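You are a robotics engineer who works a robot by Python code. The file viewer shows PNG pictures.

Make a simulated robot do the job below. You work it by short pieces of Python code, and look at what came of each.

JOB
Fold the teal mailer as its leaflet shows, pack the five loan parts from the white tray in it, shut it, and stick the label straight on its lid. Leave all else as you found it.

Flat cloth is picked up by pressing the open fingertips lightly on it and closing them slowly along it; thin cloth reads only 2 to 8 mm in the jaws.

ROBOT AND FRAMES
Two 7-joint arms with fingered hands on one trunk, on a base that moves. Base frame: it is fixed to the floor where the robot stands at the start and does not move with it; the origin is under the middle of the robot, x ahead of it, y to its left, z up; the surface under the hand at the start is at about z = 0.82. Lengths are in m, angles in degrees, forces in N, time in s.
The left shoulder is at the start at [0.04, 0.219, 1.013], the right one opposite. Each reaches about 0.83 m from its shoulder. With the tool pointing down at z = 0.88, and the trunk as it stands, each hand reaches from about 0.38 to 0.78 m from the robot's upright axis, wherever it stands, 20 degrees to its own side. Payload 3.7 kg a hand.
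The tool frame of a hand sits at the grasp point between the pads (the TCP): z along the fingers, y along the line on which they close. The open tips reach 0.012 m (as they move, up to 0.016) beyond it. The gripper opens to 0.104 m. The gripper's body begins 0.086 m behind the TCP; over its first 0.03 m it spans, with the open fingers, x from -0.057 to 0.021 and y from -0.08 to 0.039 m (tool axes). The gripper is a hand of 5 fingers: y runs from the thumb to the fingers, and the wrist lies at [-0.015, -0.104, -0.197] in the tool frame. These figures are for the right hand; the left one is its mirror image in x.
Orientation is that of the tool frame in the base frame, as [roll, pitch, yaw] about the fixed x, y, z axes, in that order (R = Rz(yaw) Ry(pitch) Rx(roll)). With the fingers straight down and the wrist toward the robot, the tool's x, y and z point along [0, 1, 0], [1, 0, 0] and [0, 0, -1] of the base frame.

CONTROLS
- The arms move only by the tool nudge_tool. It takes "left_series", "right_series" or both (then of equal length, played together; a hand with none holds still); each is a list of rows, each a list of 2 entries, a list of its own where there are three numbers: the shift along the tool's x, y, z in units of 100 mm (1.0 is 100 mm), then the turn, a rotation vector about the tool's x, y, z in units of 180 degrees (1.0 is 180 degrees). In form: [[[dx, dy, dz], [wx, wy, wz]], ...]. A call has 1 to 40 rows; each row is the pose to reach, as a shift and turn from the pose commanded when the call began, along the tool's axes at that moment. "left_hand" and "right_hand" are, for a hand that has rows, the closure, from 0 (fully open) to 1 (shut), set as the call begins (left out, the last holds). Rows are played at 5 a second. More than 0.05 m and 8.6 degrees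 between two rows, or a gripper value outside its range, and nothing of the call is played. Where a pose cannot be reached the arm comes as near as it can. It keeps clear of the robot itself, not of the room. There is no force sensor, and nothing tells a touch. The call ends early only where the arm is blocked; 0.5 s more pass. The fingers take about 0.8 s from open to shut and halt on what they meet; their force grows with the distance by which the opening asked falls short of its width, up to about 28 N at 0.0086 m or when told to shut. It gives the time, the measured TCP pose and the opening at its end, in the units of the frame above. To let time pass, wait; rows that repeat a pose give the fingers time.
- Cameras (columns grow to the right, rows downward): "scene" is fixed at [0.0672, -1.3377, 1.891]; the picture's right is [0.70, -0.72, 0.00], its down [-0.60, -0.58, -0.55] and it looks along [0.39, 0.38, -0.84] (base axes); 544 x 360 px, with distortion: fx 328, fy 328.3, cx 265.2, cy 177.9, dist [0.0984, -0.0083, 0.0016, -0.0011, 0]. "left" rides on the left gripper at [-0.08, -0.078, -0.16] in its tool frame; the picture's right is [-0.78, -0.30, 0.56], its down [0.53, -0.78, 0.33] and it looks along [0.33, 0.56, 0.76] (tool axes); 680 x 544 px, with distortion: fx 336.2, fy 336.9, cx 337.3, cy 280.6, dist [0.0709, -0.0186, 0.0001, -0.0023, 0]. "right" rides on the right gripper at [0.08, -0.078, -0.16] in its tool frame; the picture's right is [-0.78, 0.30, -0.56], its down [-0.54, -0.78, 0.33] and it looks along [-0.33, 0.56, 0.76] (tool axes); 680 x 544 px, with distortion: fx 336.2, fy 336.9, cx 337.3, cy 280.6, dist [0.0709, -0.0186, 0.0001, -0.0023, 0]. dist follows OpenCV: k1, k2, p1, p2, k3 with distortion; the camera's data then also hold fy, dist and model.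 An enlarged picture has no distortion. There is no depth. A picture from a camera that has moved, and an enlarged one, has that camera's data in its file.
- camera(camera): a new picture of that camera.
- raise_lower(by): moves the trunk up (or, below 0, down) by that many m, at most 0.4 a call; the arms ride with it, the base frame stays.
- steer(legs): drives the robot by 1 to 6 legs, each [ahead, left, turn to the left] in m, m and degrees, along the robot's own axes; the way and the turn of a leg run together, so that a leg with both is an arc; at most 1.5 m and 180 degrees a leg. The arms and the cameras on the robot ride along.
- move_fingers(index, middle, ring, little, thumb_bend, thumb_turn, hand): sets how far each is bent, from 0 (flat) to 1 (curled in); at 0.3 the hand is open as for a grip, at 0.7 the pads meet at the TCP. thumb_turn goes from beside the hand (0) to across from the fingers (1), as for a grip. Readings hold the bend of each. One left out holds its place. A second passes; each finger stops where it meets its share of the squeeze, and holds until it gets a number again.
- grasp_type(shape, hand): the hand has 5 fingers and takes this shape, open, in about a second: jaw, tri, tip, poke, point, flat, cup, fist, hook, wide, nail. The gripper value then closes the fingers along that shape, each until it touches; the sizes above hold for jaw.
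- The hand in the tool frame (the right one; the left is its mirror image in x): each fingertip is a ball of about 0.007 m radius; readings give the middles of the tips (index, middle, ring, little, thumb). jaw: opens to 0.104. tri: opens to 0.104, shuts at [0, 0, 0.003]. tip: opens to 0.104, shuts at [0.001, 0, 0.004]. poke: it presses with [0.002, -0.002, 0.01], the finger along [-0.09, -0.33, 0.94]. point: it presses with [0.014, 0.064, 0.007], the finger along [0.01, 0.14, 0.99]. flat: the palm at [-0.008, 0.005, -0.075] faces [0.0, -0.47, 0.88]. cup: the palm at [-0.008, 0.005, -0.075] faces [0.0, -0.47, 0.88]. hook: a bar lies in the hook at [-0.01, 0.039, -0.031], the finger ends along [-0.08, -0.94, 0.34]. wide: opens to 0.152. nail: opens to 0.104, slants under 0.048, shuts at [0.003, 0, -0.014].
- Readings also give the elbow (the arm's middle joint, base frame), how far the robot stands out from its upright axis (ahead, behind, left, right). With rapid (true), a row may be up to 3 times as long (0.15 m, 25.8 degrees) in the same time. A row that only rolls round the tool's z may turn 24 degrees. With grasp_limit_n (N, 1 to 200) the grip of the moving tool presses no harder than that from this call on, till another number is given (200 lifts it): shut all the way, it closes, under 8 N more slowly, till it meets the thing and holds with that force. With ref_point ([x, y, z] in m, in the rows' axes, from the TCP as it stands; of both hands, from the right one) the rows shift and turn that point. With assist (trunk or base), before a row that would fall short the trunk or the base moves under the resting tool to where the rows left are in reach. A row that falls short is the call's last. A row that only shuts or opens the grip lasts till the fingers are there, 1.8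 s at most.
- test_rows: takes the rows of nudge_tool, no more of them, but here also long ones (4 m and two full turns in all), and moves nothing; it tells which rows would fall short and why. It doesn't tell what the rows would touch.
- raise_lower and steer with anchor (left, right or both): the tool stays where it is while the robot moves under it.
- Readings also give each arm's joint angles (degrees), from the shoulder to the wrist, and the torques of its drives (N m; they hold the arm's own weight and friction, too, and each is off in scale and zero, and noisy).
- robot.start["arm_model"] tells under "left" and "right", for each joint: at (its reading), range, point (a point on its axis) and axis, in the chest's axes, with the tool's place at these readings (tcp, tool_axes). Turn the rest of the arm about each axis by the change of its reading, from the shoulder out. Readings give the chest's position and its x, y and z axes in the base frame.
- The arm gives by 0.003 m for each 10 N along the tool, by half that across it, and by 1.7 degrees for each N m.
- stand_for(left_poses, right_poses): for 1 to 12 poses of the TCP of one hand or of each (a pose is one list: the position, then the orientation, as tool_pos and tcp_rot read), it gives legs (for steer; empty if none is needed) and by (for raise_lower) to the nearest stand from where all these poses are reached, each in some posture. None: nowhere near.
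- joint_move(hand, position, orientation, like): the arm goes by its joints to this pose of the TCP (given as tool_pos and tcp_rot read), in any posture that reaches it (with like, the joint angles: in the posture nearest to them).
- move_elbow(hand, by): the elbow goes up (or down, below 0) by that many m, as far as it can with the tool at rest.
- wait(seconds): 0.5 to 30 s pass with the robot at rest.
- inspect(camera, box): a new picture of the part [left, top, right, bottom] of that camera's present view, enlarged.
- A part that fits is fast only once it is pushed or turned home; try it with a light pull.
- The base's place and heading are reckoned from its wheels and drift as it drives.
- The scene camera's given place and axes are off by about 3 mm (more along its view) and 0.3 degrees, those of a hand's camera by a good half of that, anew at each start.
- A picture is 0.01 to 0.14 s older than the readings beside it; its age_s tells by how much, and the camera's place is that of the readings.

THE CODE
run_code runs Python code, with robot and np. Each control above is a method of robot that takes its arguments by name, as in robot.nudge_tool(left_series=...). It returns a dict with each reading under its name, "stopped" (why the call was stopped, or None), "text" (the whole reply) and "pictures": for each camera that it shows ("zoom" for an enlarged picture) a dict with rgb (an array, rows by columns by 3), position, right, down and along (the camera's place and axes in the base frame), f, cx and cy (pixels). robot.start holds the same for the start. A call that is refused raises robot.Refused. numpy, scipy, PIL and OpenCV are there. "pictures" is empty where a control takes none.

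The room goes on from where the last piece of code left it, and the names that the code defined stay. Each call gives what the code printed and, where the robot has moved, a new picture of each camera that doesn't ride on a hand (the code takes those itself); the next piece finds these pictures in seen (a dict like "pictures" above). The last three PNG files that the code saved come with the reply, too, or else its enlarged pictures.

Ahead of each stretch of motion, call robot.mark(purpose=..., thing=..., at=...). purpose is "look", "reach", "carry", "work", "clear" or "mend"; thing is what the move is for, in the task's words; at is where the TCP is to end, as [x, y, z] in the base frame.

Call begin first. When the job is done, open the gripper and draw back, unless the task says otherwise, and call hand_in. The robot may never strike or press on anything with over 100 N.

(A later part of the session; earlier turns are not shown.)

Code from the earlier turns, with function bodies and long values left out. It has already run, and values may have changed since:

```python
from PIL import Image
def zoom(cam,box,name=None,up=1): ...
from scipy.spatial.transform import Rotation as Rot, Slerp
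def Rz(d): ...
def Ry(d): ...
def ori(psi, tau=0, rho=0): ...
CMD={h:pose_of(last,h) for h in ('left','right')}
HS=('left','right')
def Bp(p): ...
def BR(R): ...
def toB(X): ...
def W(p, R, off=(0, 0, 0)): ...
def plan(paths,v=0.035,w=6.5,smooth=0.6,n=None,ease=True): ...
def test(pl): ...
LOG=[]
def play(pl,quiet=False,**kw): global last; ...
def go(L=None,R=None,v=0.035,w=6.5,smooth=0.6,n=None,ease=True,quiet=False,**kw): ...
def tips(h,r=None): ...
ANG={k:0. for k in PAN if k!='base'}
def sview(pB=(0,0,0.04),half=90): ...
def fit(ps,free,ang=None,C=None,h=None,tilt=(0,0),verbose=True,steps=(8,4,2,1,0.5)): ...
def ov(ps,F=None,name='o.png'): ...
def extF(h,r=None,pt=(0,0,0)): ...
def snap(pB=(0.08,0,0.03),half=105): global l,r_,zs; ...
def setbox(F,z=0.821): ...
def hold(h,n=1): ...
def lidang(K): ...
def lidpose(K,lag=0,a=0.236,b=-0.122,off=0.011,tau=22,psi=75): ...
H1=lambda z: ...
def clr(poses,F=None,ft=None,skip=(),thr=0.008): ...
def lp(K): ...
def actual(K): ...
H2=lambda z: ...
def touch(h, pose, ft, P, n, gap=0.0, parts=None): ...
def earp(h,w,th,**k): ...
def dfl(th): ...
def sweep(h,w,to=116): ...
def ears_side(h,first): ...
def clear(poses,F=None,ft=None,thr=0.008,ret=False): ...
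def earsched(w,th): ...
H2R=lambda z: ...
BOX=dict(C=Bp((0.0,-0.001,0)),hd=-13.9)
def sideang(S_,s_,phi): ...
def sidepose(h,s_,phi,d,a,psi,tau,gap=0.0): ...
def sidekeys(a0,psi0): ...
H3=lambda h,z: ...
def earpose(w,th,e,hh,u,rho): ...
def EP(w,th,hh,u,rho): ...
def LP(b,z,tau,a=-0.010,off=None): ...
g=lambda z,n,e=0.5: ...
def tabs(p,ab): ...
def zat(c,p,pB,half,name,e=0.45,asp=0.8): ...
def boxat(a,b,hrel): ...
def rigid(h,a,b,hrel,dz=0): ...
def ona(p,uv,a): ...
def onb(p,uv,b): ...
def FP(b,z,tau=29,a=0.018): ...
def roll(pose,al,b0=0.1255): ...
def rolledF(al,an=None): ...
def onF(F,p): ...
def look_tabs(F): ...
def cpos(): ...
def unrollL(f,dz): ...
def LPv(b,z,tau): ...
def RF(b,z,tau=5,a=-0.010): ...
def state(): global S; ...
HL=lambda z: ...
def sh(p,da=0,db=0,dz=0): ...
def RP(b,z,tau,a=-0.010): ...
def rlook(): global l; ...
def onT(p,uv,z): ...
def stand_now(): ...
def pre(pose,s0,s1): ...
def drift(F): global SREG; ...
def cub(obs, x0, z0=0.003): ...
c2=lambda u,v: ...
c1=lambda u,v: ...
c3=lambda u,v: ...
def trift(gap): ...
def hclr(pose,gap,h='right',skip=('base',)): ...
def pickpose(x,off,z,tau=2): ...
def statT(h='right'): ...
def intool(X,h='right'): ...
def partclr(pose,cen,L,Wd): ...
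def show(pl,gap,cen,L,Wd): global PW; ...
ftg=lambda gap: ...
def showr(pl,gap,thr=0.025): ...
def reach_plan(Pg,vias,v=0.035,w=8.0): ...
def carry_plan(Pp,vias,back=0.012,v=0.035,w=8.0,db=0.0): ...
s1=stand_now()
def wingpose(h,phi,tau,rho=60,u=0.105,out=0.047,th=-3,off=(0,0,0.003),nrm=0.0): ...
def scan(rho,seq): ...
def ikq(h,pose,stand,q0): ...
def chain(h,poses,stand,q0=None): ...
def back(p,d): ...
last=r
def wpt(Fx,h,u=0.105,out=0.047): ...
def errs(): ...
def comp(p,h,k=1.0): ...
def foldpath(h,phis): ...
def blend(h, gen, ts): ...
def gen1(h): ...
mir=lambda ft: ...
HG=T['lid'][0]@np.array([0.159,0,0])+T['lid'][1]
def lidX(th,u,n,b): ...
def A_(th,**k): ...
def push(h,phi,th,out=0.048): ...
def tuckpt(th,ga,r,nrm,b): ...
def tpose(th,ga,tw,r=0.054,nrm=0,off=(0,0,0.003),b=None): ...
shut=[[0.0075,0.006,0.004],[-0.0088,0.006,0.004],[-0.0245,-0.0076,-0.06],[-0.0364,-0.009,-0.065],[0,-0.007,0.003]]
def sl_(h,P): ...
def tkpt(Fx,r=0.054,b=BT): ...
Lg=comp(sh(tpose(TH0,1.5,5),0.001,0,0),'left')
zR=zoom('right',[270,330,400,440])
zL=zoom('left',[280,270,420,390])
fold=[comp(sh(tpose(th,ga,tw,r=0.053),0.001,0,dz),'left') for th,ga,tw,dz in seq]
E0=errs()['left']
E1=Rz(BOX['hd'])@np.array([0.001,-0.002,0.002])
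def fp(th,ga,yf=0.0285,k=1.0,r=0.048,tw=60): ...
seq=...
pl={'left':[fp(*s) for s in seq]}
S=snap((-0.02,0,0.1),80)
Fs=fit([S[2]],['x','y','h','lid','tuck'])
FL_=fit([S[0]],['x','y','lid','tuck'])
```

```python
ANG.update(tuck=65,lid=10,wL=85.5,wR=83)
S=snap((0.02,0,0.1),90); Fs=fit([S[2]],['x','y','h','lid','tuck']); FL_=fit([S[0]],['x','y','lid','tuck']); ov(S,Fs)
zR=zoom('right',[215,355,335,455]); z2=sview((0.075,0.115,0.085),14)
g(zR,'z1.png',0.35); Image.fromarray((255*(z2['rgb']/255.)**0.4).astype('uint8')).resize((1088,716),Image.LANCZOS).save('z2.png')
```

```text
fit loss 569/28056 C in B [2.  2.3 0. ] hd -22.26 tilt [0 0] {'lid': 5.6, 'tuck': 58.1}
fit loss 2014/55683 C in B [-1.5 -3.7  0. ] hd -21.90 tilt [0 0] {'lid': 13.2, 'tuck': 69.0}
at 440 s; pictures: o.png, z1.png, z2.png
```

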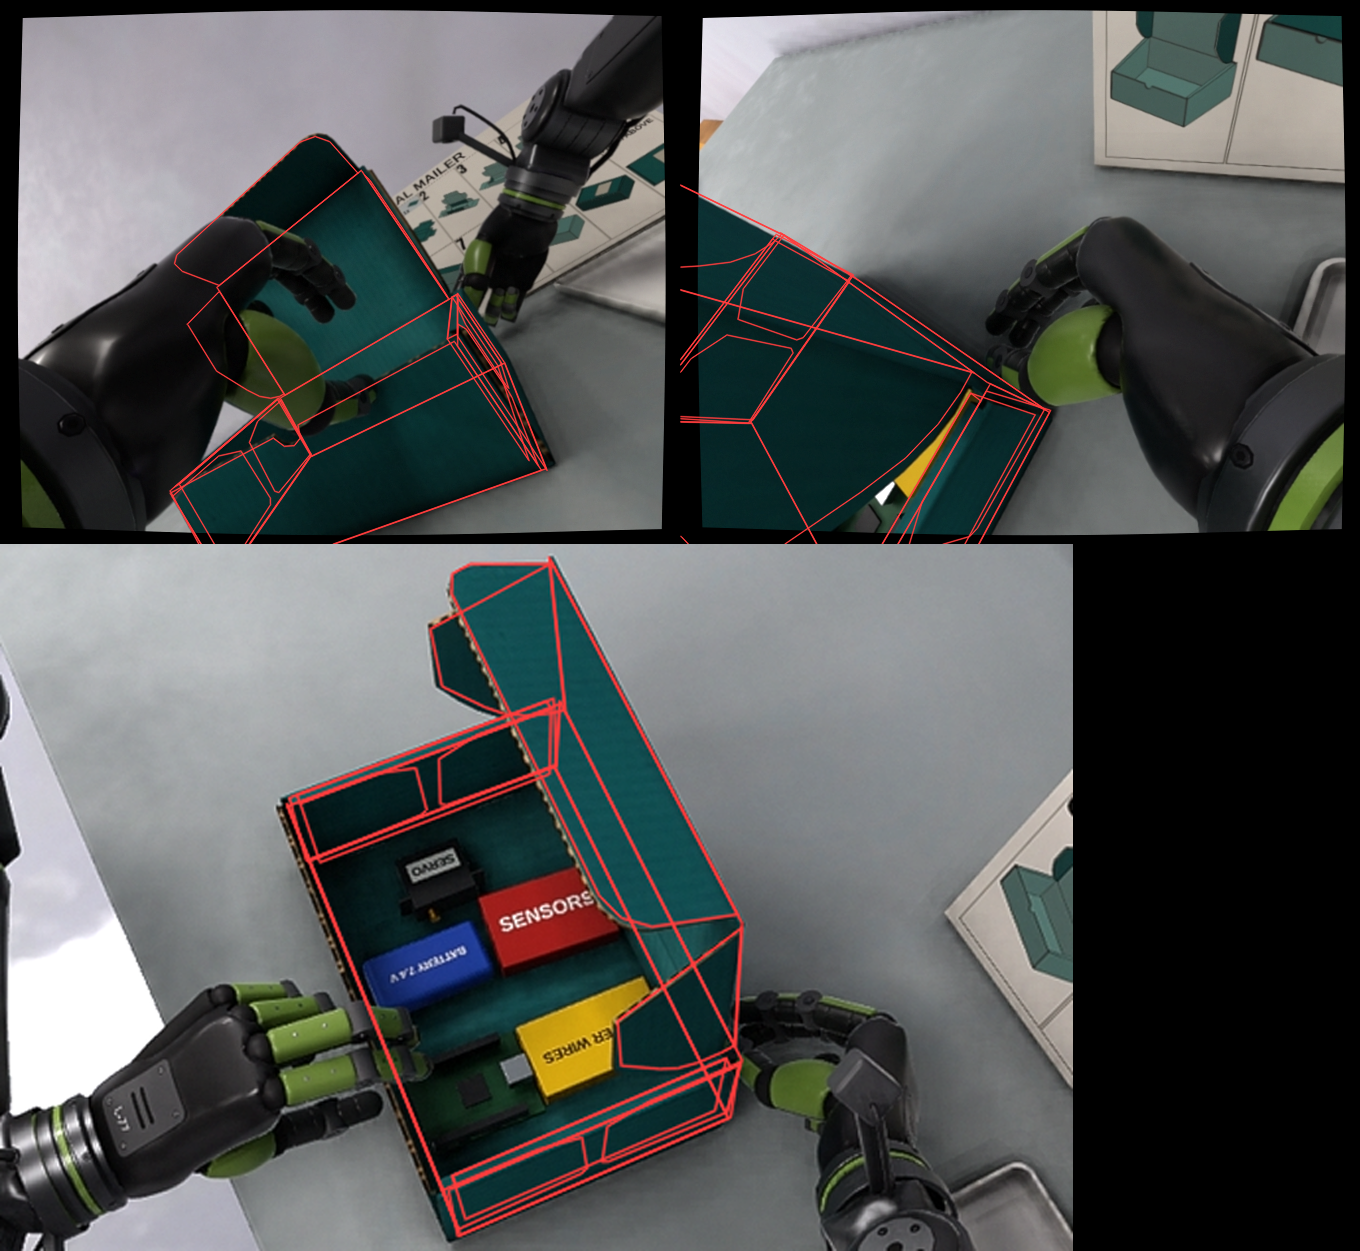

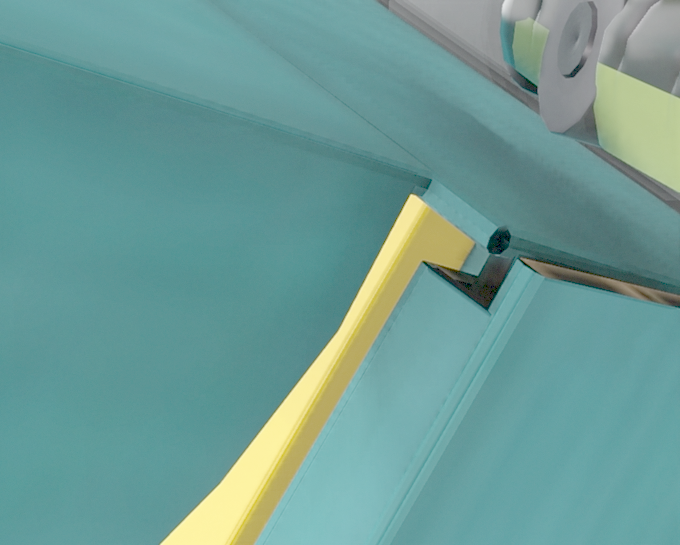

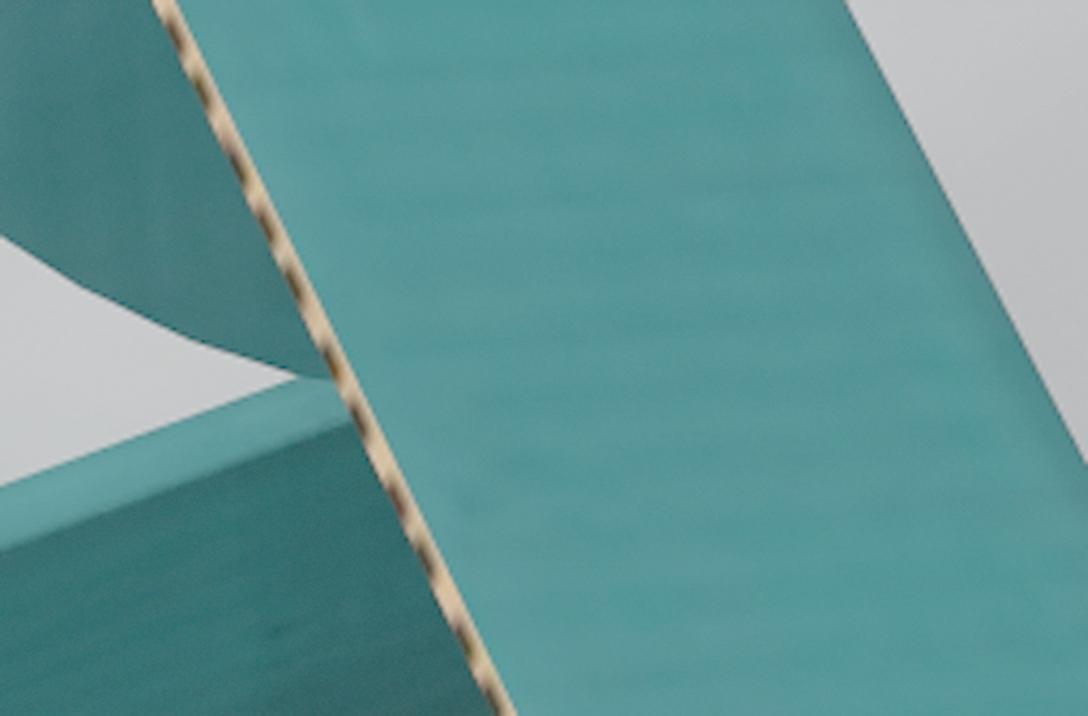

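```python
BOX['C']=Bp((0.001,0,0)); ANG.update(lid=5.6,tuck=58); TH=2.4
IDX={'left':(-0.0085,0.006,0.004),'right':(0.0075,0.006,0.004)}
RB={'left':ori(-35,58,0),'right':ori(0,-12,65)}
def beak(h,th,phi,gap=0.0,u=0.120,out=0.021):
    s=1 if h=='left' else -1; f=np.radians(phi); n=-0.008-gap
    return W(lidX(th,u,out*np.sin(f)+n*np.cos(f),s*(0.114+out*np.cos(f)-n*np.sin(f))),RB[h],IDX[h])
ftS={'right':shut,'left':mir(shut)}
for th in (2.4,30,56):
    ps={h:beak(h,th,102) for h in HS}; print(th,clr(ps,F=A_(th,wL=102,wR=102),ft=ftS,thr=0.012,skip=('/e',)))
for h in HS: print(chain(h,[beak(h,th,102) for th in (2.4,30,56)],s1,last[h+'_joint angles']))
Pre={h:beak(h,TH,85,0.014) for h in HS}
sL,sR=sl_('left',Pre['left']),sl_('right',Pre['right'])
Lw=[(Bp((-0.085,0.02,0.135)),sL(0.3).as_matrix()),(Bp((-0.04,0.135,0.165)),sL(0.75).as_matrix()),(Bp((0.02,0.155,0.187)),sL(0.95).as_matrix()),Pre['left']]
Rw=[(Bp((0.112,-0.135,0.06)),sR(0.15).as_matrix()),(Bp((0.10,-0.16,0.13)),sR(0.5).as_matrix()),Pre['right']]
pl=plan({'left':Lw,'right':Rw},v=0.033,w=7)
for i in range(len(pl['left'])): print(i,clr({h:pl[h][i] for h in HS},thr=0.016,skip=('/e',),ft=ftS if i>5 else None))
print(test(pl)[:200])
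```

```text
2.4 l.index/wL:1 l.middle/wL:12 l.thumb/wL:11 r.index/lid:8 r.index/wR:0 r.middle/wR:7 r.thumb/wR:8
30 l.index/lid:9 l.index/tuck:7 l.index/wL:1 l.thumb/wL:12 r.index/lid:8 r.index/wR:0 r.middle/wR:8 r.thumb/wR:8
56 l.index/lid:1 l.index/tuck:7 l.index/wL:1 r.index/lid:9 r.index/wR:0 r.middle/wR:9 r.thumb/wR:8
41 31 29 q [ 11  54 -29 114  -9   5  61] elb [-0.31  0.02  0.14]
52 39 34 q [ 23  42 -24 109  82 -49  46] elb [-0.26 -0.88  0.11]
0 l.thumb/F:12 r.thumb/K:-2 r.thumb/lid:11 r.thumb/sR:-2 r.thumb/rR:9 r.thumb/iR:6 r.thumb/wR:13
1 l.thumb/F:16 r.thumb/K:6 r.thumb/sR:7 r.thumb/rR:15 r.thumb/iR:14
2 r.thumb/K:12 r.thumb/sR:12
3 
4 
5 
6 
7 
8 l.index/wL:14
9 l.index/wL:16 r.index/wR:15
10 l.index/wL:15 r.index/wR:13
every row is in reach
left fingertips at the last pose, as now bent (base frame): [[0.485, -0.881, 1.035], [0.5, -0.872, 1.036], [0.477, -0.806, 1.038], [0.483, -0.794, 1.041], [0.477, -0.852, 0.99]]
at 440 s; pictures: scene
```

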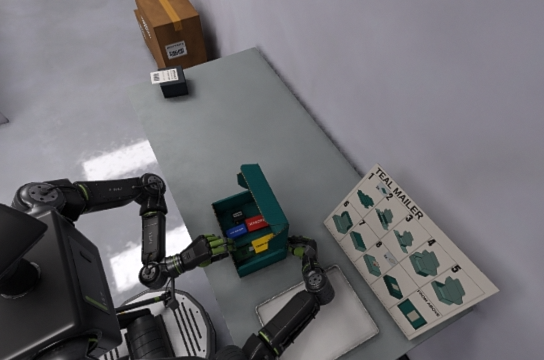

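```python
RB['left']=ori(-48,62,0)
for th in (2.4,30,56):
    ps={h:beak(h,th,102,out=0.023) for h in HS}; print(th,clr(ps,F=A_(th,wL=102,wR=102),ft=ftS,thr=0.012,skip=('/e',)))
Pre={h:beak(h,TH,85,0.012,out=0.023) for h in HS}
sL,sR=sl_('left',Pre['left']),sl_('right',Pre['right'])
Lw=[(Bp((-0.092,0.02,0.135)),sL(0.3).as_matrix()),(Bp((-0.04,0.135,0.165)),sL(0.75).as_matrix()),(Bp((0.02,0.155,0.187)),sL(0.95).as_matrix()),Pre['left']]
Rw=[(Bp((0.118,-0.135,0.06)),sR(0.1).as_matrix()),(Bp((0.105,-0.16,0.13)),sR(0.5).as_matrix()),Pre['right']]
pl=plan({'left':Lw,'right':Rw},v=0.033,w=7); print(test(pl)[:30])
robot.mark(purpose='mend',thing='lid wings',at=list(map(float,Pre['left'][0])))
r=play(pl,left_hand=0.97)
for h in HS: print(np.round(tips(h)*1000,1)[[0,1,4]].tolist(),extF(h))
S=snap((0.02,0,0.1),95); Fs=fit([S[2]],['x','y','h','lid','tuck']); FL_=fit([S[0]],['x','y','lid']); FR_=fit([S[1]],['x','y','lid']); ov(S)
```

```text
2.4 l.middle/lid:10 l.index/wL:1 l.middle/wL:9 l.thumb/wL:9 r.index/lid:9 r.index/wR:0 r.middle/wR:7 r.thumb/wR:8
30 l.middle/lid:12 l.index/wL:1 l.middle/wL:9 l.thumb/wL:10 r.index/lid:8 r.index/wR:0 r.middle/wR:8 r.thumb/wR:8
56 l.index/lid:5 l.index/tuck:11 l.index/wL:1 l.middle/wL:10 l.thumb/wL:11 r.index/lid:9 r.index/wR:0 r.middle/wR:9 r.thumb/wR:8
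every row is in reach
left fin
t=444.5 
  l B [ 65.8 147.1 195.1] err [4.6 0.7 0.6] 0.2deg gap 0.0016 q [ 35  43 -28  87 -41  35 100] elb z 0.9636
  r B [  56.1 -143.2  189.5] err [ 1.9  0.6 -3.8] 0.7deg gap 0.0024 q [ 49  45 -38  92  96 -51  43] elb z 1.0069
[[64.2, 135.1, 200.1], [77.2, 146.4, 201.8], [64.9, 149.0, 184.9]] [ 0.2  1.5 -2.4]
[[63.4, -134.5, 194.7], [63.9, -140.3, 179.2], [47.1, -142.4, 189.4]] [-1.1 -0.9  0.1]
fit loss 592/24369 C in B [-4.7  2.4  0. ] hd -22.43 tilt [0 0] {'lid': 3.4, 'tuck': 60.3}
fit loss 900/73134 C in B [2.  0.3 0. ] hd -21.90 tilt [0 0] {'lid': 5.6}
fit loss 4702/32909 C in B [ 1.  -0.3  0. ] hd -21.90 tilt [0 0] {'lid': 5.2}
at 445 s; pictures: scene, o.png
```

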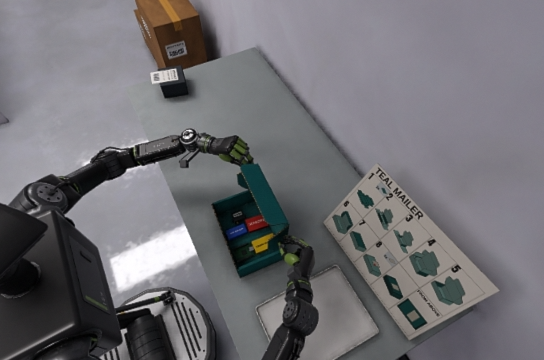

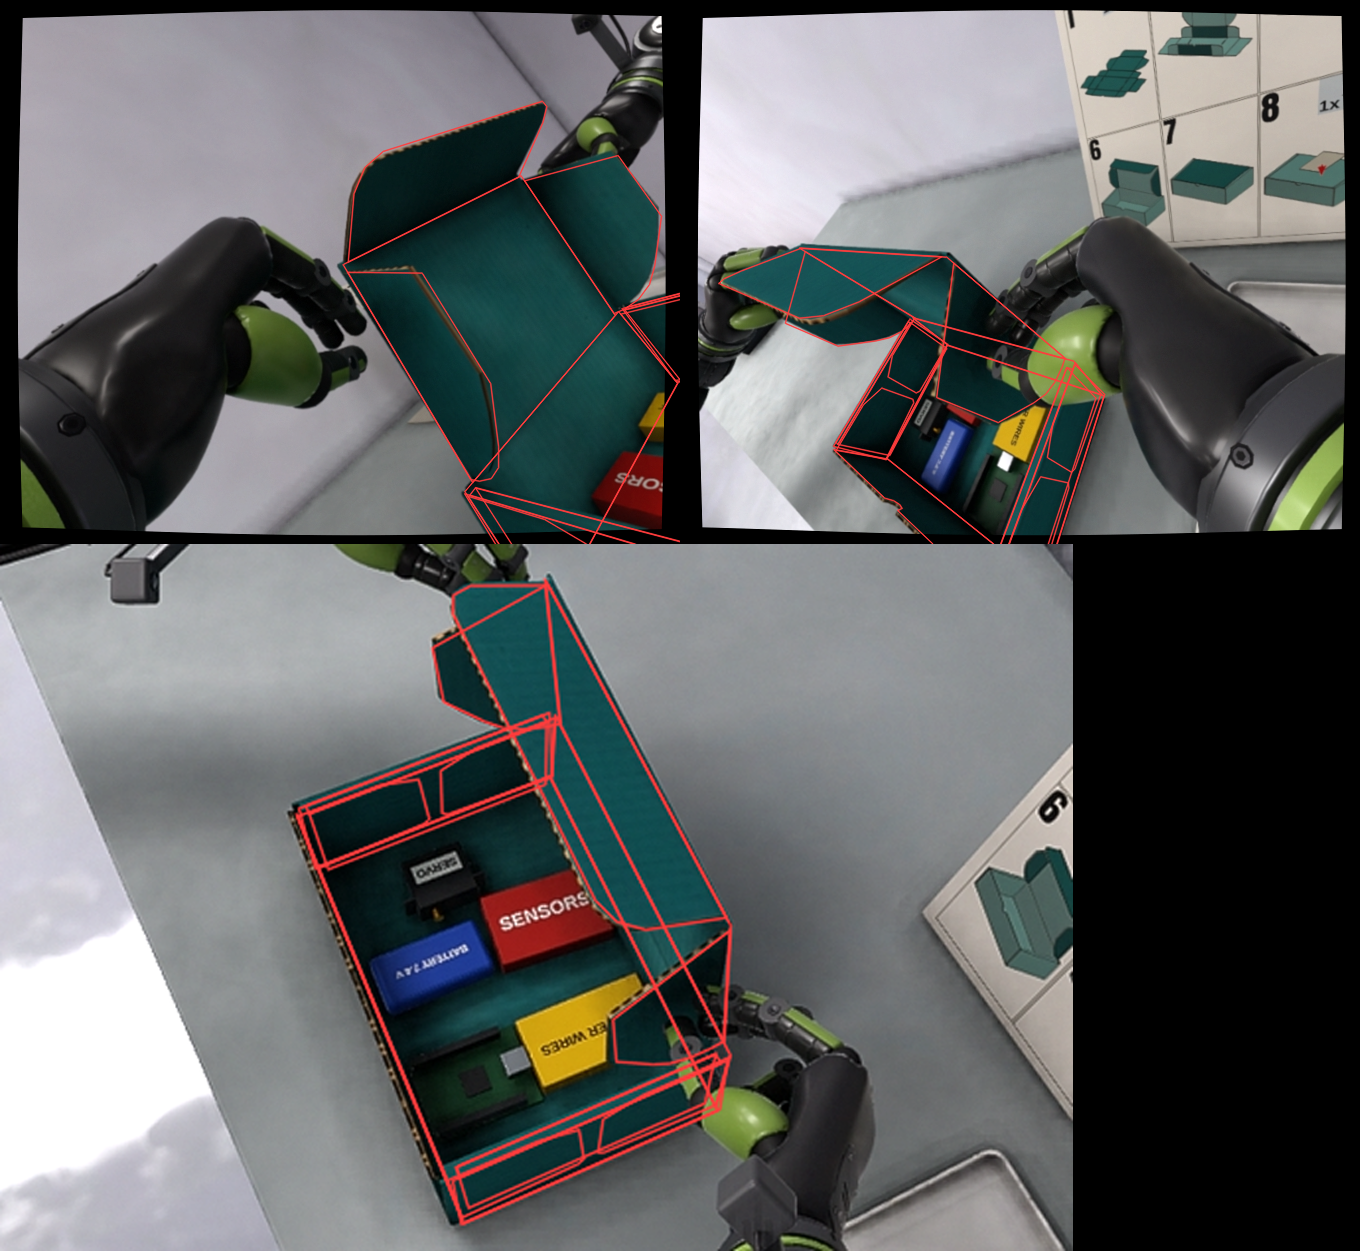

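```python
E=errs()
def bk(h,th,phi,gap=0.0): return comp(beak(h,th,phi,gap,out=0.023),h)
pl={h:[bk(h,TH,86,0.004),bk(h,TH,95),bk(h,TH,104)] for h in HS}
robot.mark(purpose='work',thing='lid wings',at=list(map(float,pl['left'][-1][0])))
r=play(pl)
for h in HS: print(np.round(tips(h)*1000,1)[[0,1,4]].tolist(),extF(h))
ANG.update(wL=102,wR=102); S=snap((0.02,0,0.1),95); ov(S)
```

```text
t=445.6 
  l B [ 57.  125.3 192.6] err [ 3.4 -0.6 -1.1] 0.1deg gap 0.0023 q [ 34  44 -29  91 -42  30 100] elb z 0.962
  r B [  51.4 -123.8  193.1] err [ 2.2  0.8 -3.8] 0.7deg gap 0.0032 q [ 50  44 -40  94  93 -50  47] elb z 1.0051
[[55.1, 114.5, 197.2], [68.4, 124.6, 199.3], [55.4, 126.0, 182.2]] [ 1.5 -3.6 -2.7]
[[57.9, -116.5, 198.0], [59.2, -120.9, 182.8], [42.4, -122.9, 193.0]] [-1.4  1.9  0.8]
at 446 s; pictures: scene, o.png
```

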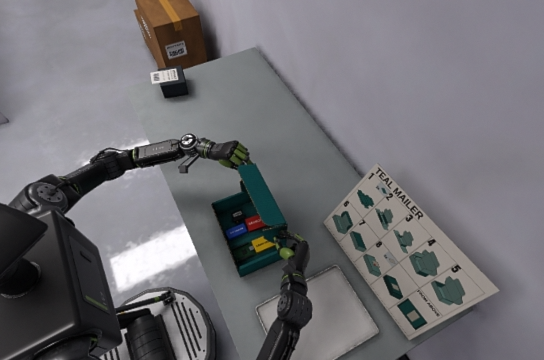

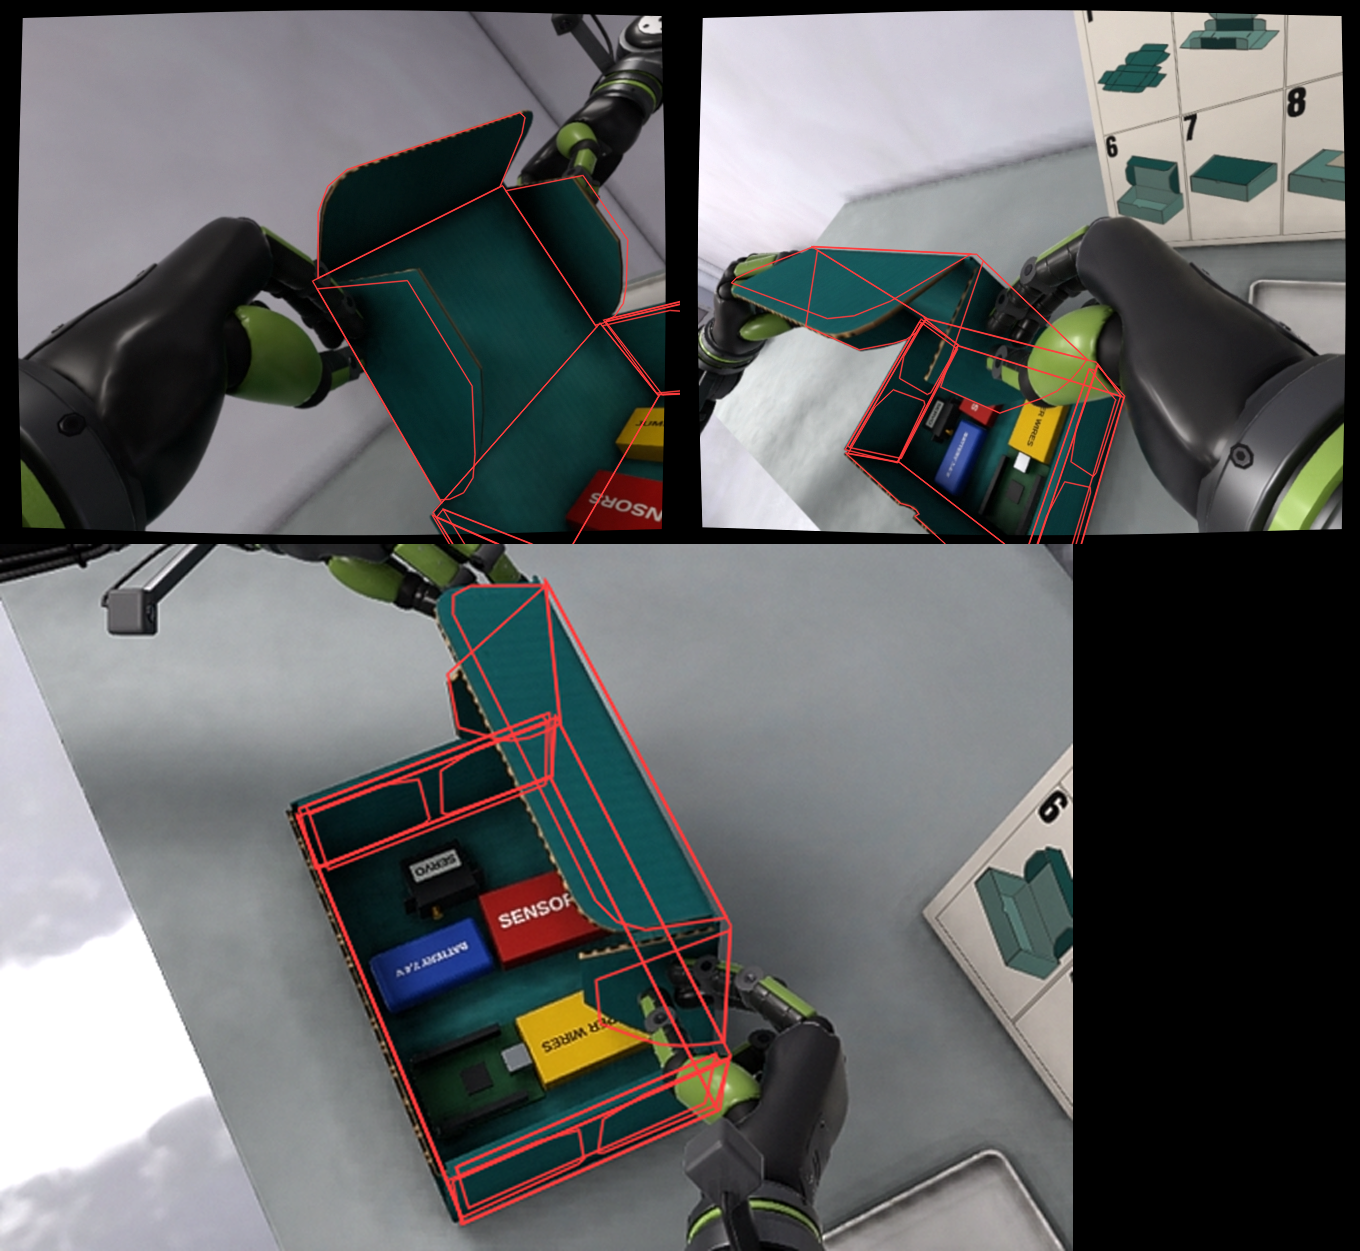

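```python
def about_hinge(h,dth,db=0.0):
    p,R=CMD[h]; X=toB(p+E[h]+R@IDX[h]); X2=HG*[1,0,1]+Ry(-dth)@(X-HG*[1,0,1])+[0,db*(1 if h=='left' else -1),0]
    return (Bp(X2)-R@IDX[h]-E[h],R)
E=errs()
pl={h:[about_hinge(h,d) for d in (3,8,14,21,28,35,42,48,52)] for h in HS}
print([np.round(toB(pl[h][-1][0])*1000) for h in HS], test(pl)[:30])
robot.mark(purpose='work',thing='lid',at=list(map(float,pl['left'][-1][0])))
r=play(pl)
for h in HS: print(np.round(tips(h)*1000,1)[[0,1,4]].tolist(),extF(h))
ANG.update(wL=105,wR=105,lid=58); S=snap((0.0,0,0.1),85); Fs=fit([S[2]],['x','y','h','lid','tuck']); ov(S,Fs)
```

```text
[array([-27., 126., 125.]), array([ -33., -125.,  128.])] every row is in reach
left fin
t=448.2 
  l B [-22.6 125.9 125.3] err [ 4.4 -0.   0.6] 0.2deg gap 0.0029 q [ 11  44 -18 102 -39  32  90] elb z 0.9229
  r B [ -32.6 -124.   126.3] err [ 0.8  0.6 -2.1] 0.7deg gap 0.0026 q [ 34  53 -41 110  88 -37  50] elb z 0.9902
[[-23.6, 114.5, 131.4], [-11.2, 125.2, 132.0], [-23.6, 127.3, 114.8]] [ 1.4  0.6 -3.5]
[[-25.0, -114.9, 131.8], [-24.8, -121.1, 116.0], [-41.6, -123.2, 126.2]] [-2.  -2.4  0.3]
fit loss 5744/29562 C in B [32.5  5.4  0. ] hd -20.06 tilt [0 0] {'lid': 120.3, 'tuck': 3.3}
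at 448 s; pictures: scene, o.png
```

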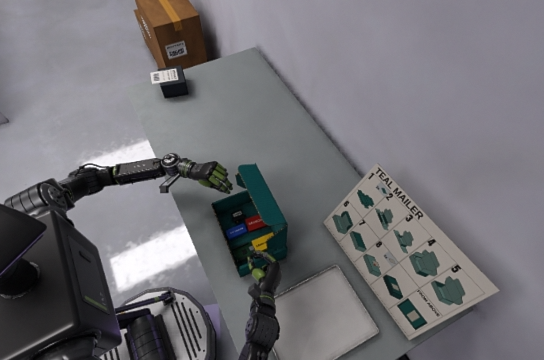

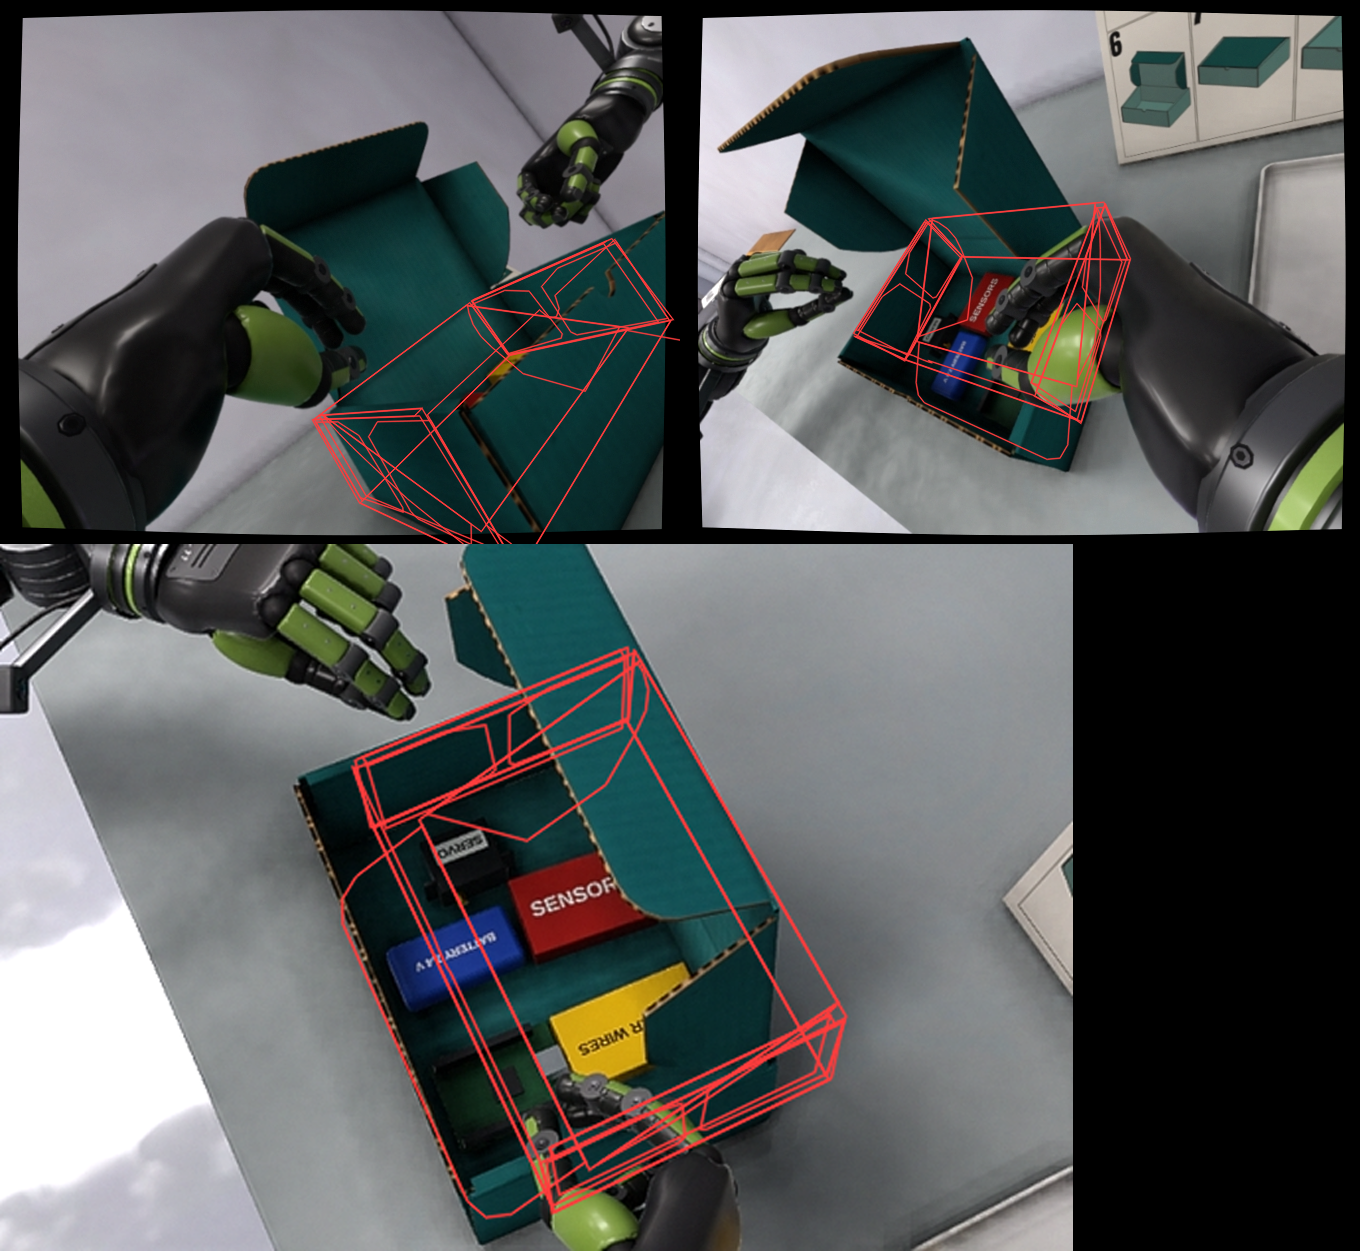

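```python
ANG.update(wL=85.5,wR=83,lid=6,tuck=58)
Fs=fit([S[2]],['x','y','h','lid','tuck']); F=fit(S[:2],['x','y','h','lid','tuck','wL','wR']); FR_=fit([S[1]],['x','y','h','lid','tuck','wR']); ov(S,F)
for r_ in LOG[-9:]: print(r_['clock'],[ (h,extF(h,r_).tolist()) for h in HS])
```

```text
fit loss 387/29562 C in B [-4.2  4.1  0. ] hd -21.80 tilt [0 0] {'lid': 5.4, 'tuck': 61.4}
fit loss 3359/130840 C in B [-0.4  2.5  0. ] hd -21.83 tilt [0 0] {'lid': 5.7, 'tuck': 61.9, 'wL': 82.1, 'wR': 83.5}
fit loss 2911/41077 C in B [-0.9  1.2  0. ] hd -22.32 tilt [0 0] {'lid': 6.1, 'tuck': 73.5, 'wR': 48.0}
425.1 [('left', [2.2, -0.7, -2.9]), ('right', [-0.2, 0.0, -1.3])]
429.6 [('left', [-1.2, 0.9, 0.1]), ('right', [-0.0, -1.0, -0.3])]
430.9 [('left', [-1.9, 0.7, 1.3]), ('right', [-0.2, -0.8, 0.0])]
434.0 [('left', [-1.6, -0.1, 2.6]), ('right', [0.4, -0.3, -0.3])]
436.1 [('left', [-1.6, 2.3, -11.1]), ('right', [-0.3, -0.3, -0.3])]
439.7 [('left', [4.0, -1.6, -4.2]), ('right', [0.0, -0.1, -0.3])]
444.5 [('left', [0.2, 1.5, -2.4]), ('right', [-1.1, -0.9, 0.1])]
445.6 [('left', [1.5, -3.6, -2.7]), ('right', [-1.4, 1.9, 0.8])]
448.2 [('left', [1.4, 0.6, -3.5]), ('right', [-2.0, -2.4, 0.3])]
at 448 s; pictures: o.png
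```

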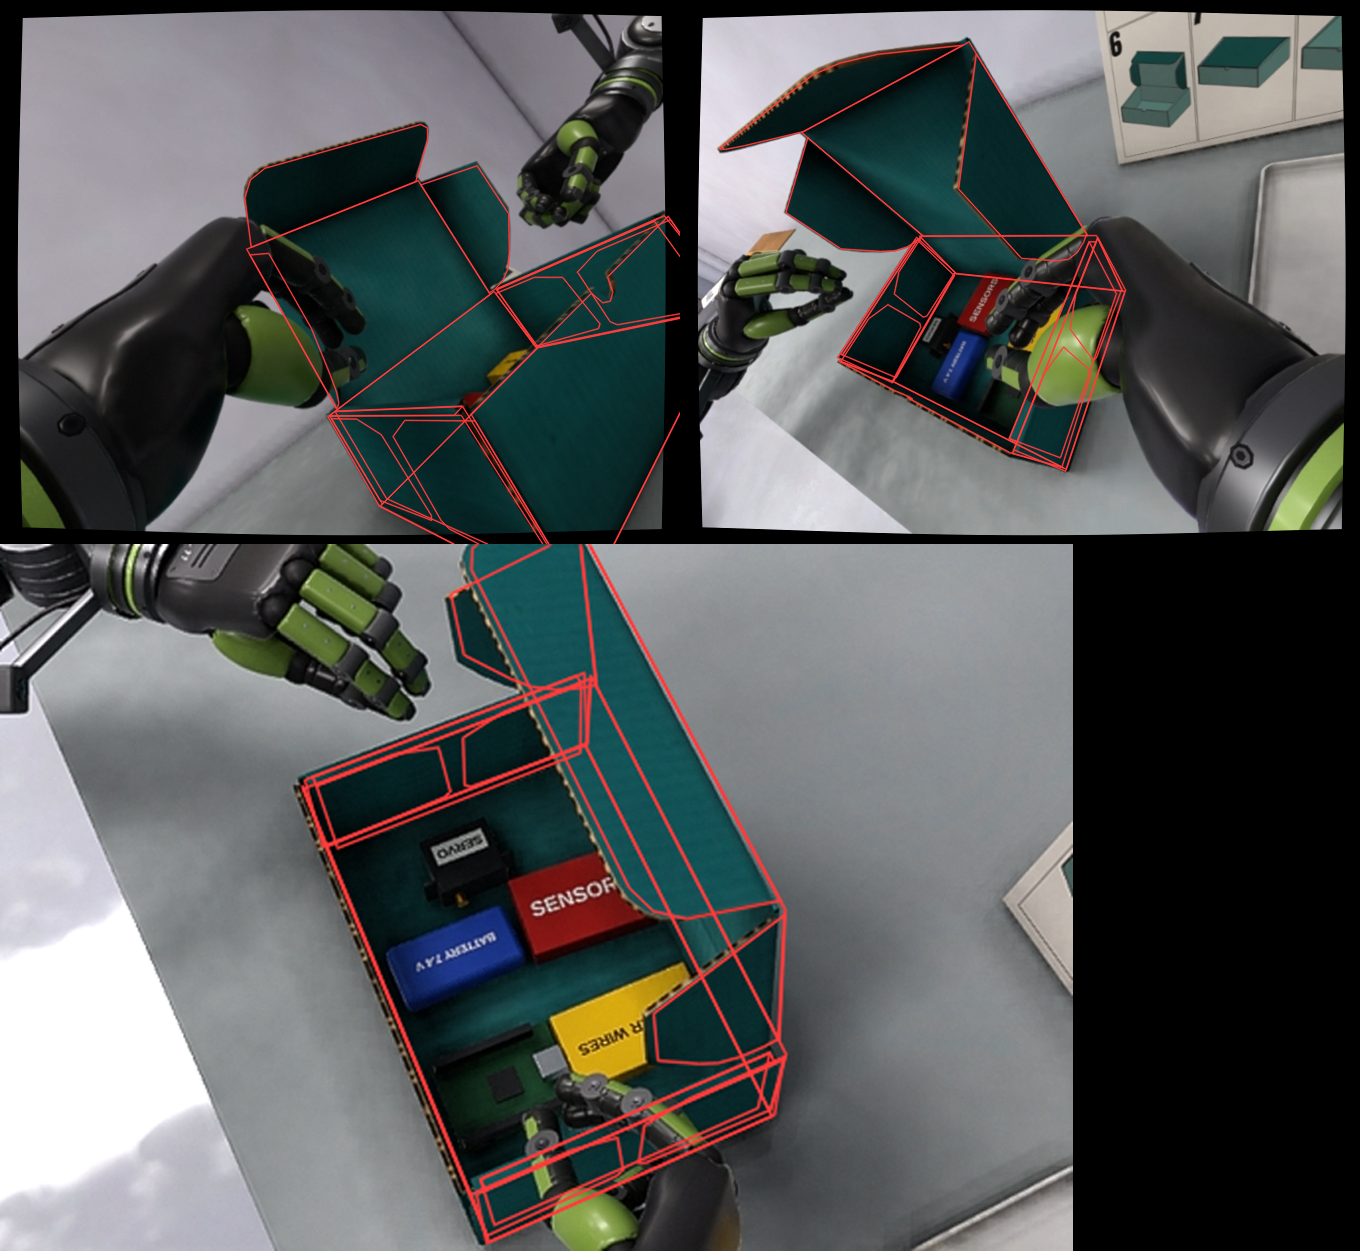

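```python
setbox(F); ANG.update(lid=5.7,tuck=61,wL=82.5,wR=83.5); TH=2.5
def wp(h,th,phi,tau,pitch,u=0.118,out=0.046,off=(0,0,0.003)):
    s=1 if h=='left' else -1
    P=wingpose(h,phi,0,70,u=u,out=out,th=th,off=(0,0,0))[0]; R=BR(ori(s*phi,tau,-s*(90-pitch)))
    return (P-R@np.array(off),R)
key=[(TH,83,-12,28),(TH,98,-25,28),(15,98,-25,20),(30,97,-25,11),(42,96,-25,5),(50,95,-25,2)]
for k in key:
    ps={h:wp(h,*k) for h in HS}; print(k,np.round(toB(ps['left'][0])*1000),clr(ps,F=A_(k[0],wL=k[1],wR=k[1]),ft=ftS,thr=0.014,skip=('/e','/wL','/wR')),'wr',[np.round(toB(ps[h][0]+ps[h][1]@[0,-0.104,-0.197])[1]*1000) for h in HS])
for h in HS: print(chain(h,[wp(h,*k) for k in key],s1,[30,20,-30,120,-10,-85,120]))
PreW={h:back(wp(h,*key[0]),0.05) for h in HS}
for h in HS: print(h,np.round(toB(CMD[h][0])*1000),np.round(toB(PreW[h][0])*1000),np.degrees(Rot.from_matrix(CMD[h][1].T@PreW[h][1]).magnitude()).round(0))
```

```text
(2.5, 83, -12, 28) [ 32. 121. 196.]  wr [np.float64(83.0), np.float64(-83.0)]
(2.5, 98, -25, 28) [ 32. 109. 196.]  wr [np.float64(70.0), np.float64(-70.0)]
(15, 98, -25, 20) [  8. 108. 182.]  wr [np.float64(69.0), np.float64(-69.0)]
(30, 97, -25, 11) [-16. 109. 159.]  wr [np.float64(72.0), np.float64(-72.0)]
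(42, 96, -25, 5) [-30. 110. 136.] l.little/sL:13 l.little/rL:13 r.little/sR:13 r.little/rR:13 wr [np.float64(76.0), np.float64(-76.0)]
(50, 95, -25, 2) [-37. 111. 120.] l.ring/F:11 l.little/F:3 l.ring/sL:9 l.little/sL:1 l.ring/rL:9 l.little/rL:3 l.ring/iL:13 l.little/iL:8 r.ring/F:11 r.little/F:3 r.ring/sR:9 r.little/sR:1 r.ring/rR:9 r.little/rR:3 r.ring/iR:13 r.little/iR:8 wr [np.float64(81.0), np.float64(-81.0)]
22 19 17 15 17 18 q [-11  -4 -16 124 -53 -35 130] elb [-0.41 -0.26  0.01]
12 9 12 16 20 20 q [ -3  -1 -40 116 -78 -65 151] elb [-0.37 -0.65  0.01]
left [-26. 123. 125.] [ -9. 136. 219.] 111.0
right [ -33. -127.  128.] [  -9. -136.  219.] 83.0
at 448 s; pictures: none, as the robot has not moved
```

```python
key=[(TH,83,-15,22),(TH,98,-29,22),(15,98,-29,17),(30,97,-29,11),(40,96,-28,7),(47,96,-28,6)]
Gw={h:wp(h,*key[0]) for h in HS}; PreW={h:back(Gw[h],0.05) for h in HS}
P={}
for h in HS:
    s=1 if h=='left' else -1; sl=sl_(h,PreW[h])
    P[h]=[(Bp((-0.04,s*0.14,0.165)),sl(0.45).as_matrix()),back(Gw[h],0.058)]
pl=plan(P,v=0.03,w=7.5); ft36={'right':trift(0.036),'left':mir(trift(0.036))}
for i in range(len(pl['left'])): print(i,clr({h:pl[h][i] for h in HS},thr=0.014,skip=('/e',),ft=ft36))
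full={h:pl[h]+[Gw[h]]+[wp(h,*k) for k in key[1:]] for h in HS}; print(test(full)[:700])
```

```text
0 r.index/wR:7
1 r.index/wR:12
2 
3 
4 
5 
6 
7 
8 
9 
10 
11 
12 
13 
14 
15 
every row is in reach
left fingertips at the last pose, as now bent (base frame): [[0.391, -0.855, 0.954], [0.389, -0.855, 0.937], [0.334, -0.825, 0.926], [0.328, -0.82, 0.916], [0.376, -0.868, 0.946]]
right fingertips at the last pose, as now bent (base frame): [[0.301, -1.071, 0.953], [0.299, -1.07, 0.936], [0.238, -1.054, 0.926], [0.23, -1.052, 0.916], [0.299, -1.052, 0.945]]
at 448 s; pictures: scene
```

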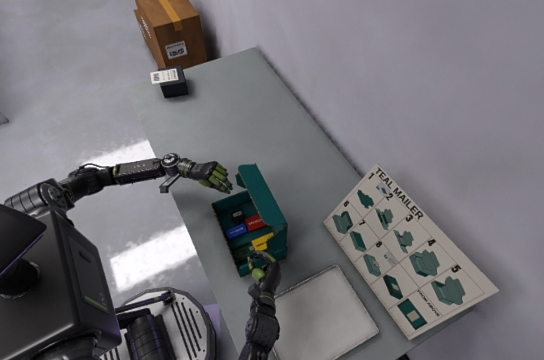

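```python
E={'left':Rz(BOX['hd'])@[0.004,0,-0.001],'right':Rz(BOX['hd'])@[0.001,0.001,-0.003]}
P={}
for h in HS:
    s=1 if h=='left' else -1; sl=sl_(h,Gw[h]); G_=comp(Gw[h],h)
    P[h]=[(Bp((-0.04,s*0.14,0.16)),sl(0.45).as_matrix()),(sh(G_,-0.052,s*0.008,0.008)[0],sl(0.93).as_matrix()),sh(G_,-0.02,s*0.003,0.003),G_]
pl=plan(P,v=0.03,w=7.5)
print([clr({h:pl[h][i] for h in HS},thr=0.01,skip=('/e',),ft=ft36) for i in range(len(pl['left'])-5,len(pl['left']))])
robot.mark(purpose='mend',thing='lid wings',at=list(map(float,Gw['left'][0])))
r=play(pl,left_hand=0.66,right_hand=0.66)
for h in HS: print(np.round(tips(h)*1000,1)[[0,1,4]].tolist(),extF(h))
S=snap((0.02,0,0.1),95); ov(S)
```

```text
['', '', '', '', '']
t=452.5 
  l B [ 32.7 121.2 196.2] err [ 4.6  0.5 -0.7] 0.2deg gap 0.0342 q [ 26  12 -25 125 -18 -86 115] elb z 0.875
  r B [  33.  -118.7  195.8] err [ 2.   3.  -3.1] 1.0deg gap 0.0321 q [  34    7  -43  120  -34 -103  127] elb z 0.8953
[[48.6, 142.7, 200.9], [41.7, 143.4, 185.4], [25.3, 96.6, 197.2]] [ 1.5 -0.1 -3.7]
[[49.7, -139.9, 200.1], [44.0, -141.1, 184.3], [26.5, -93.9, 195.9]] [-0.2 -0.5 -1.9]
at 453 s; pictures: scene, o.png
```

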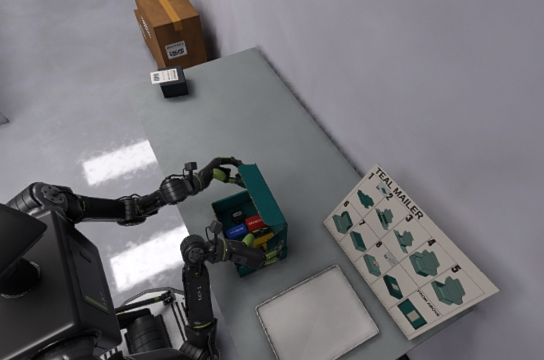

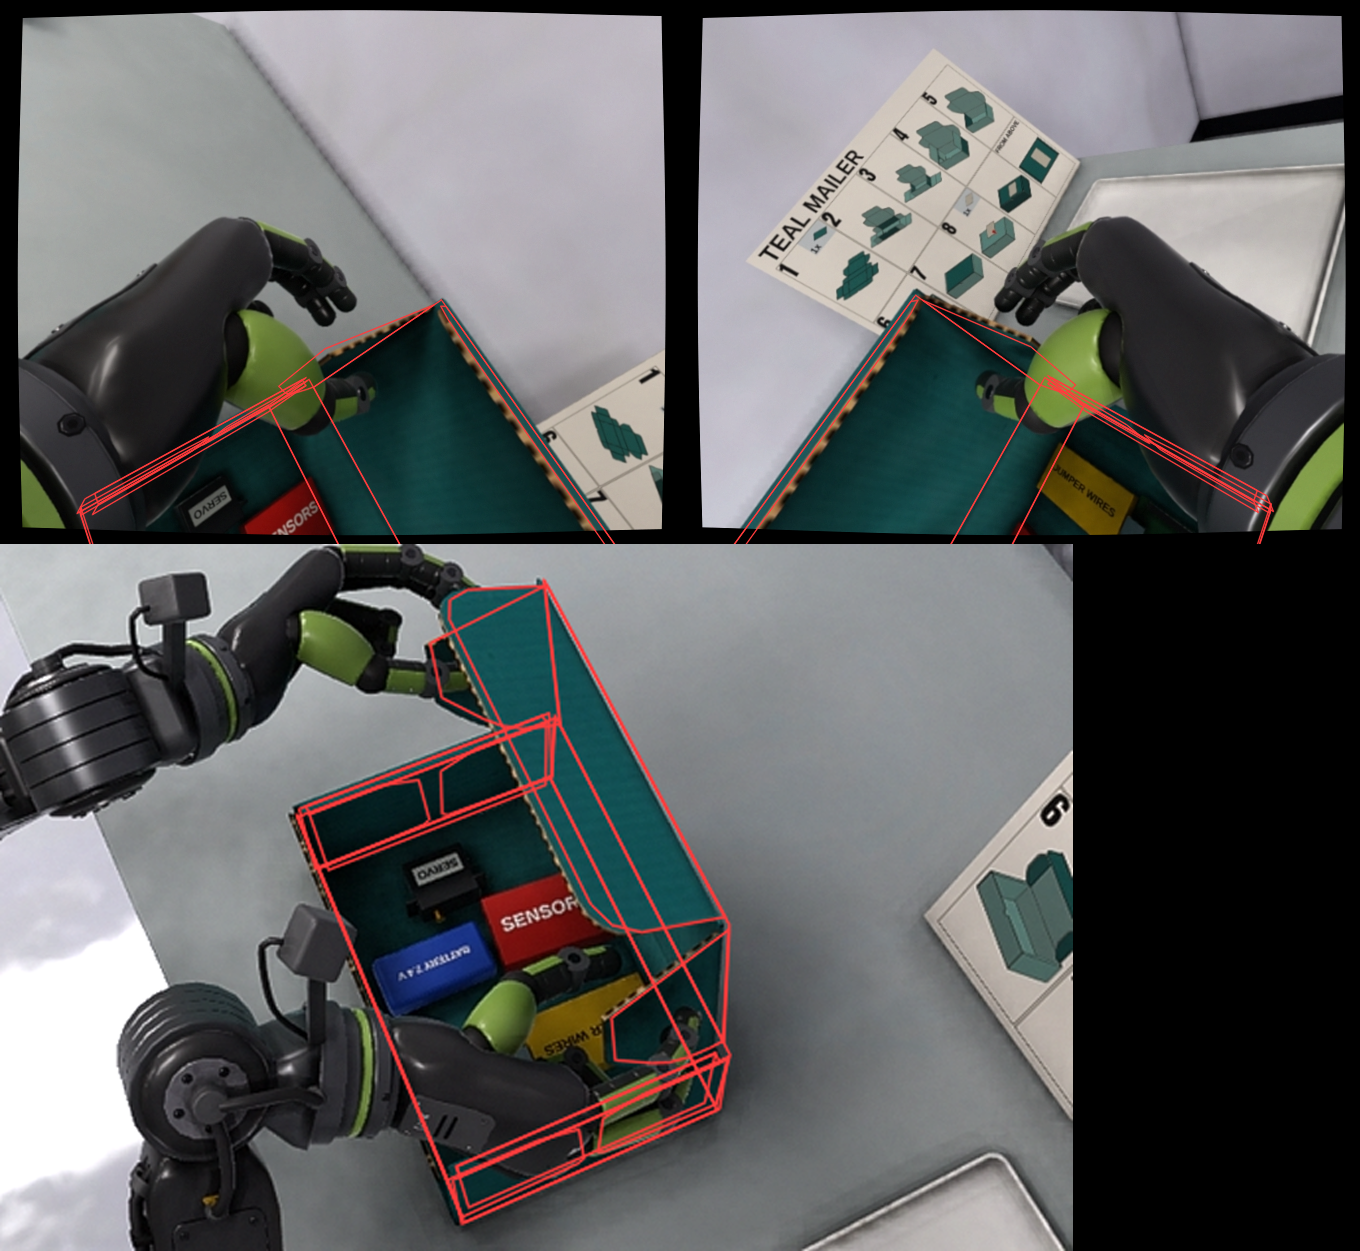

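```python
r=play({h:hold(h,1) for h in HS},left_hand=1.0,right_hand=1.0,grasp_limit_n=20,quiet=True)
E=errs()
pl={h:[comp(wp(h,TH,91,-22,22),h),comp(wp(h,TH+1,100,-30,22),h)] for h in HS}
robot.mark(purpose='work',thing='lid wings',at=list(map(float,pl['left'][-1][0])))
r=play(pl)
for h in HS: print(np.round(tips(h)*1000,1)[[0,1,4]].tolist(),extF(h))
ANG.update(wL=97,wR=97,lid=6.5); S=snap((0.02,0,0.1),95); ov(S)
zL=zoom('left',[320,260,480,400]); zR=zoom('right',[200,260,360,400])
Image.fromarray((255*(np.concatenate([zL['rgb'],zR['rgb']],1)/255.)**0.45).astype('uint8')).save('z1.png')
```

```text
t=455.5 
  l B [ 28.9 113.  195.9] err [2.9 5.6 0.1] 1.4deg gap 0.0 q [ 27  11 -28 124 -22 -90 122] elb z 0.878
  r B [  29.7 -112.5  195.8] err [ 0.6 -4.1 -0. ] 2.1deg gap 0.0012 q [  33    3  -43  118  -37 -105  132] elb z 0.8928
[[37.9, 119.9, 201.1], [32.1, 119.7, 182.9], [29.5, 107.8, 195.2]] [  0.5 -14.6  -2.9]
[[37.5, -117.3, 200.8], [31.3, -117.9, 182.9], [29.0, -104.0, 196.3]] [ 3.5 13.6 -5.3]
at 456 s; pictures: scene, o.png, z1.png
```

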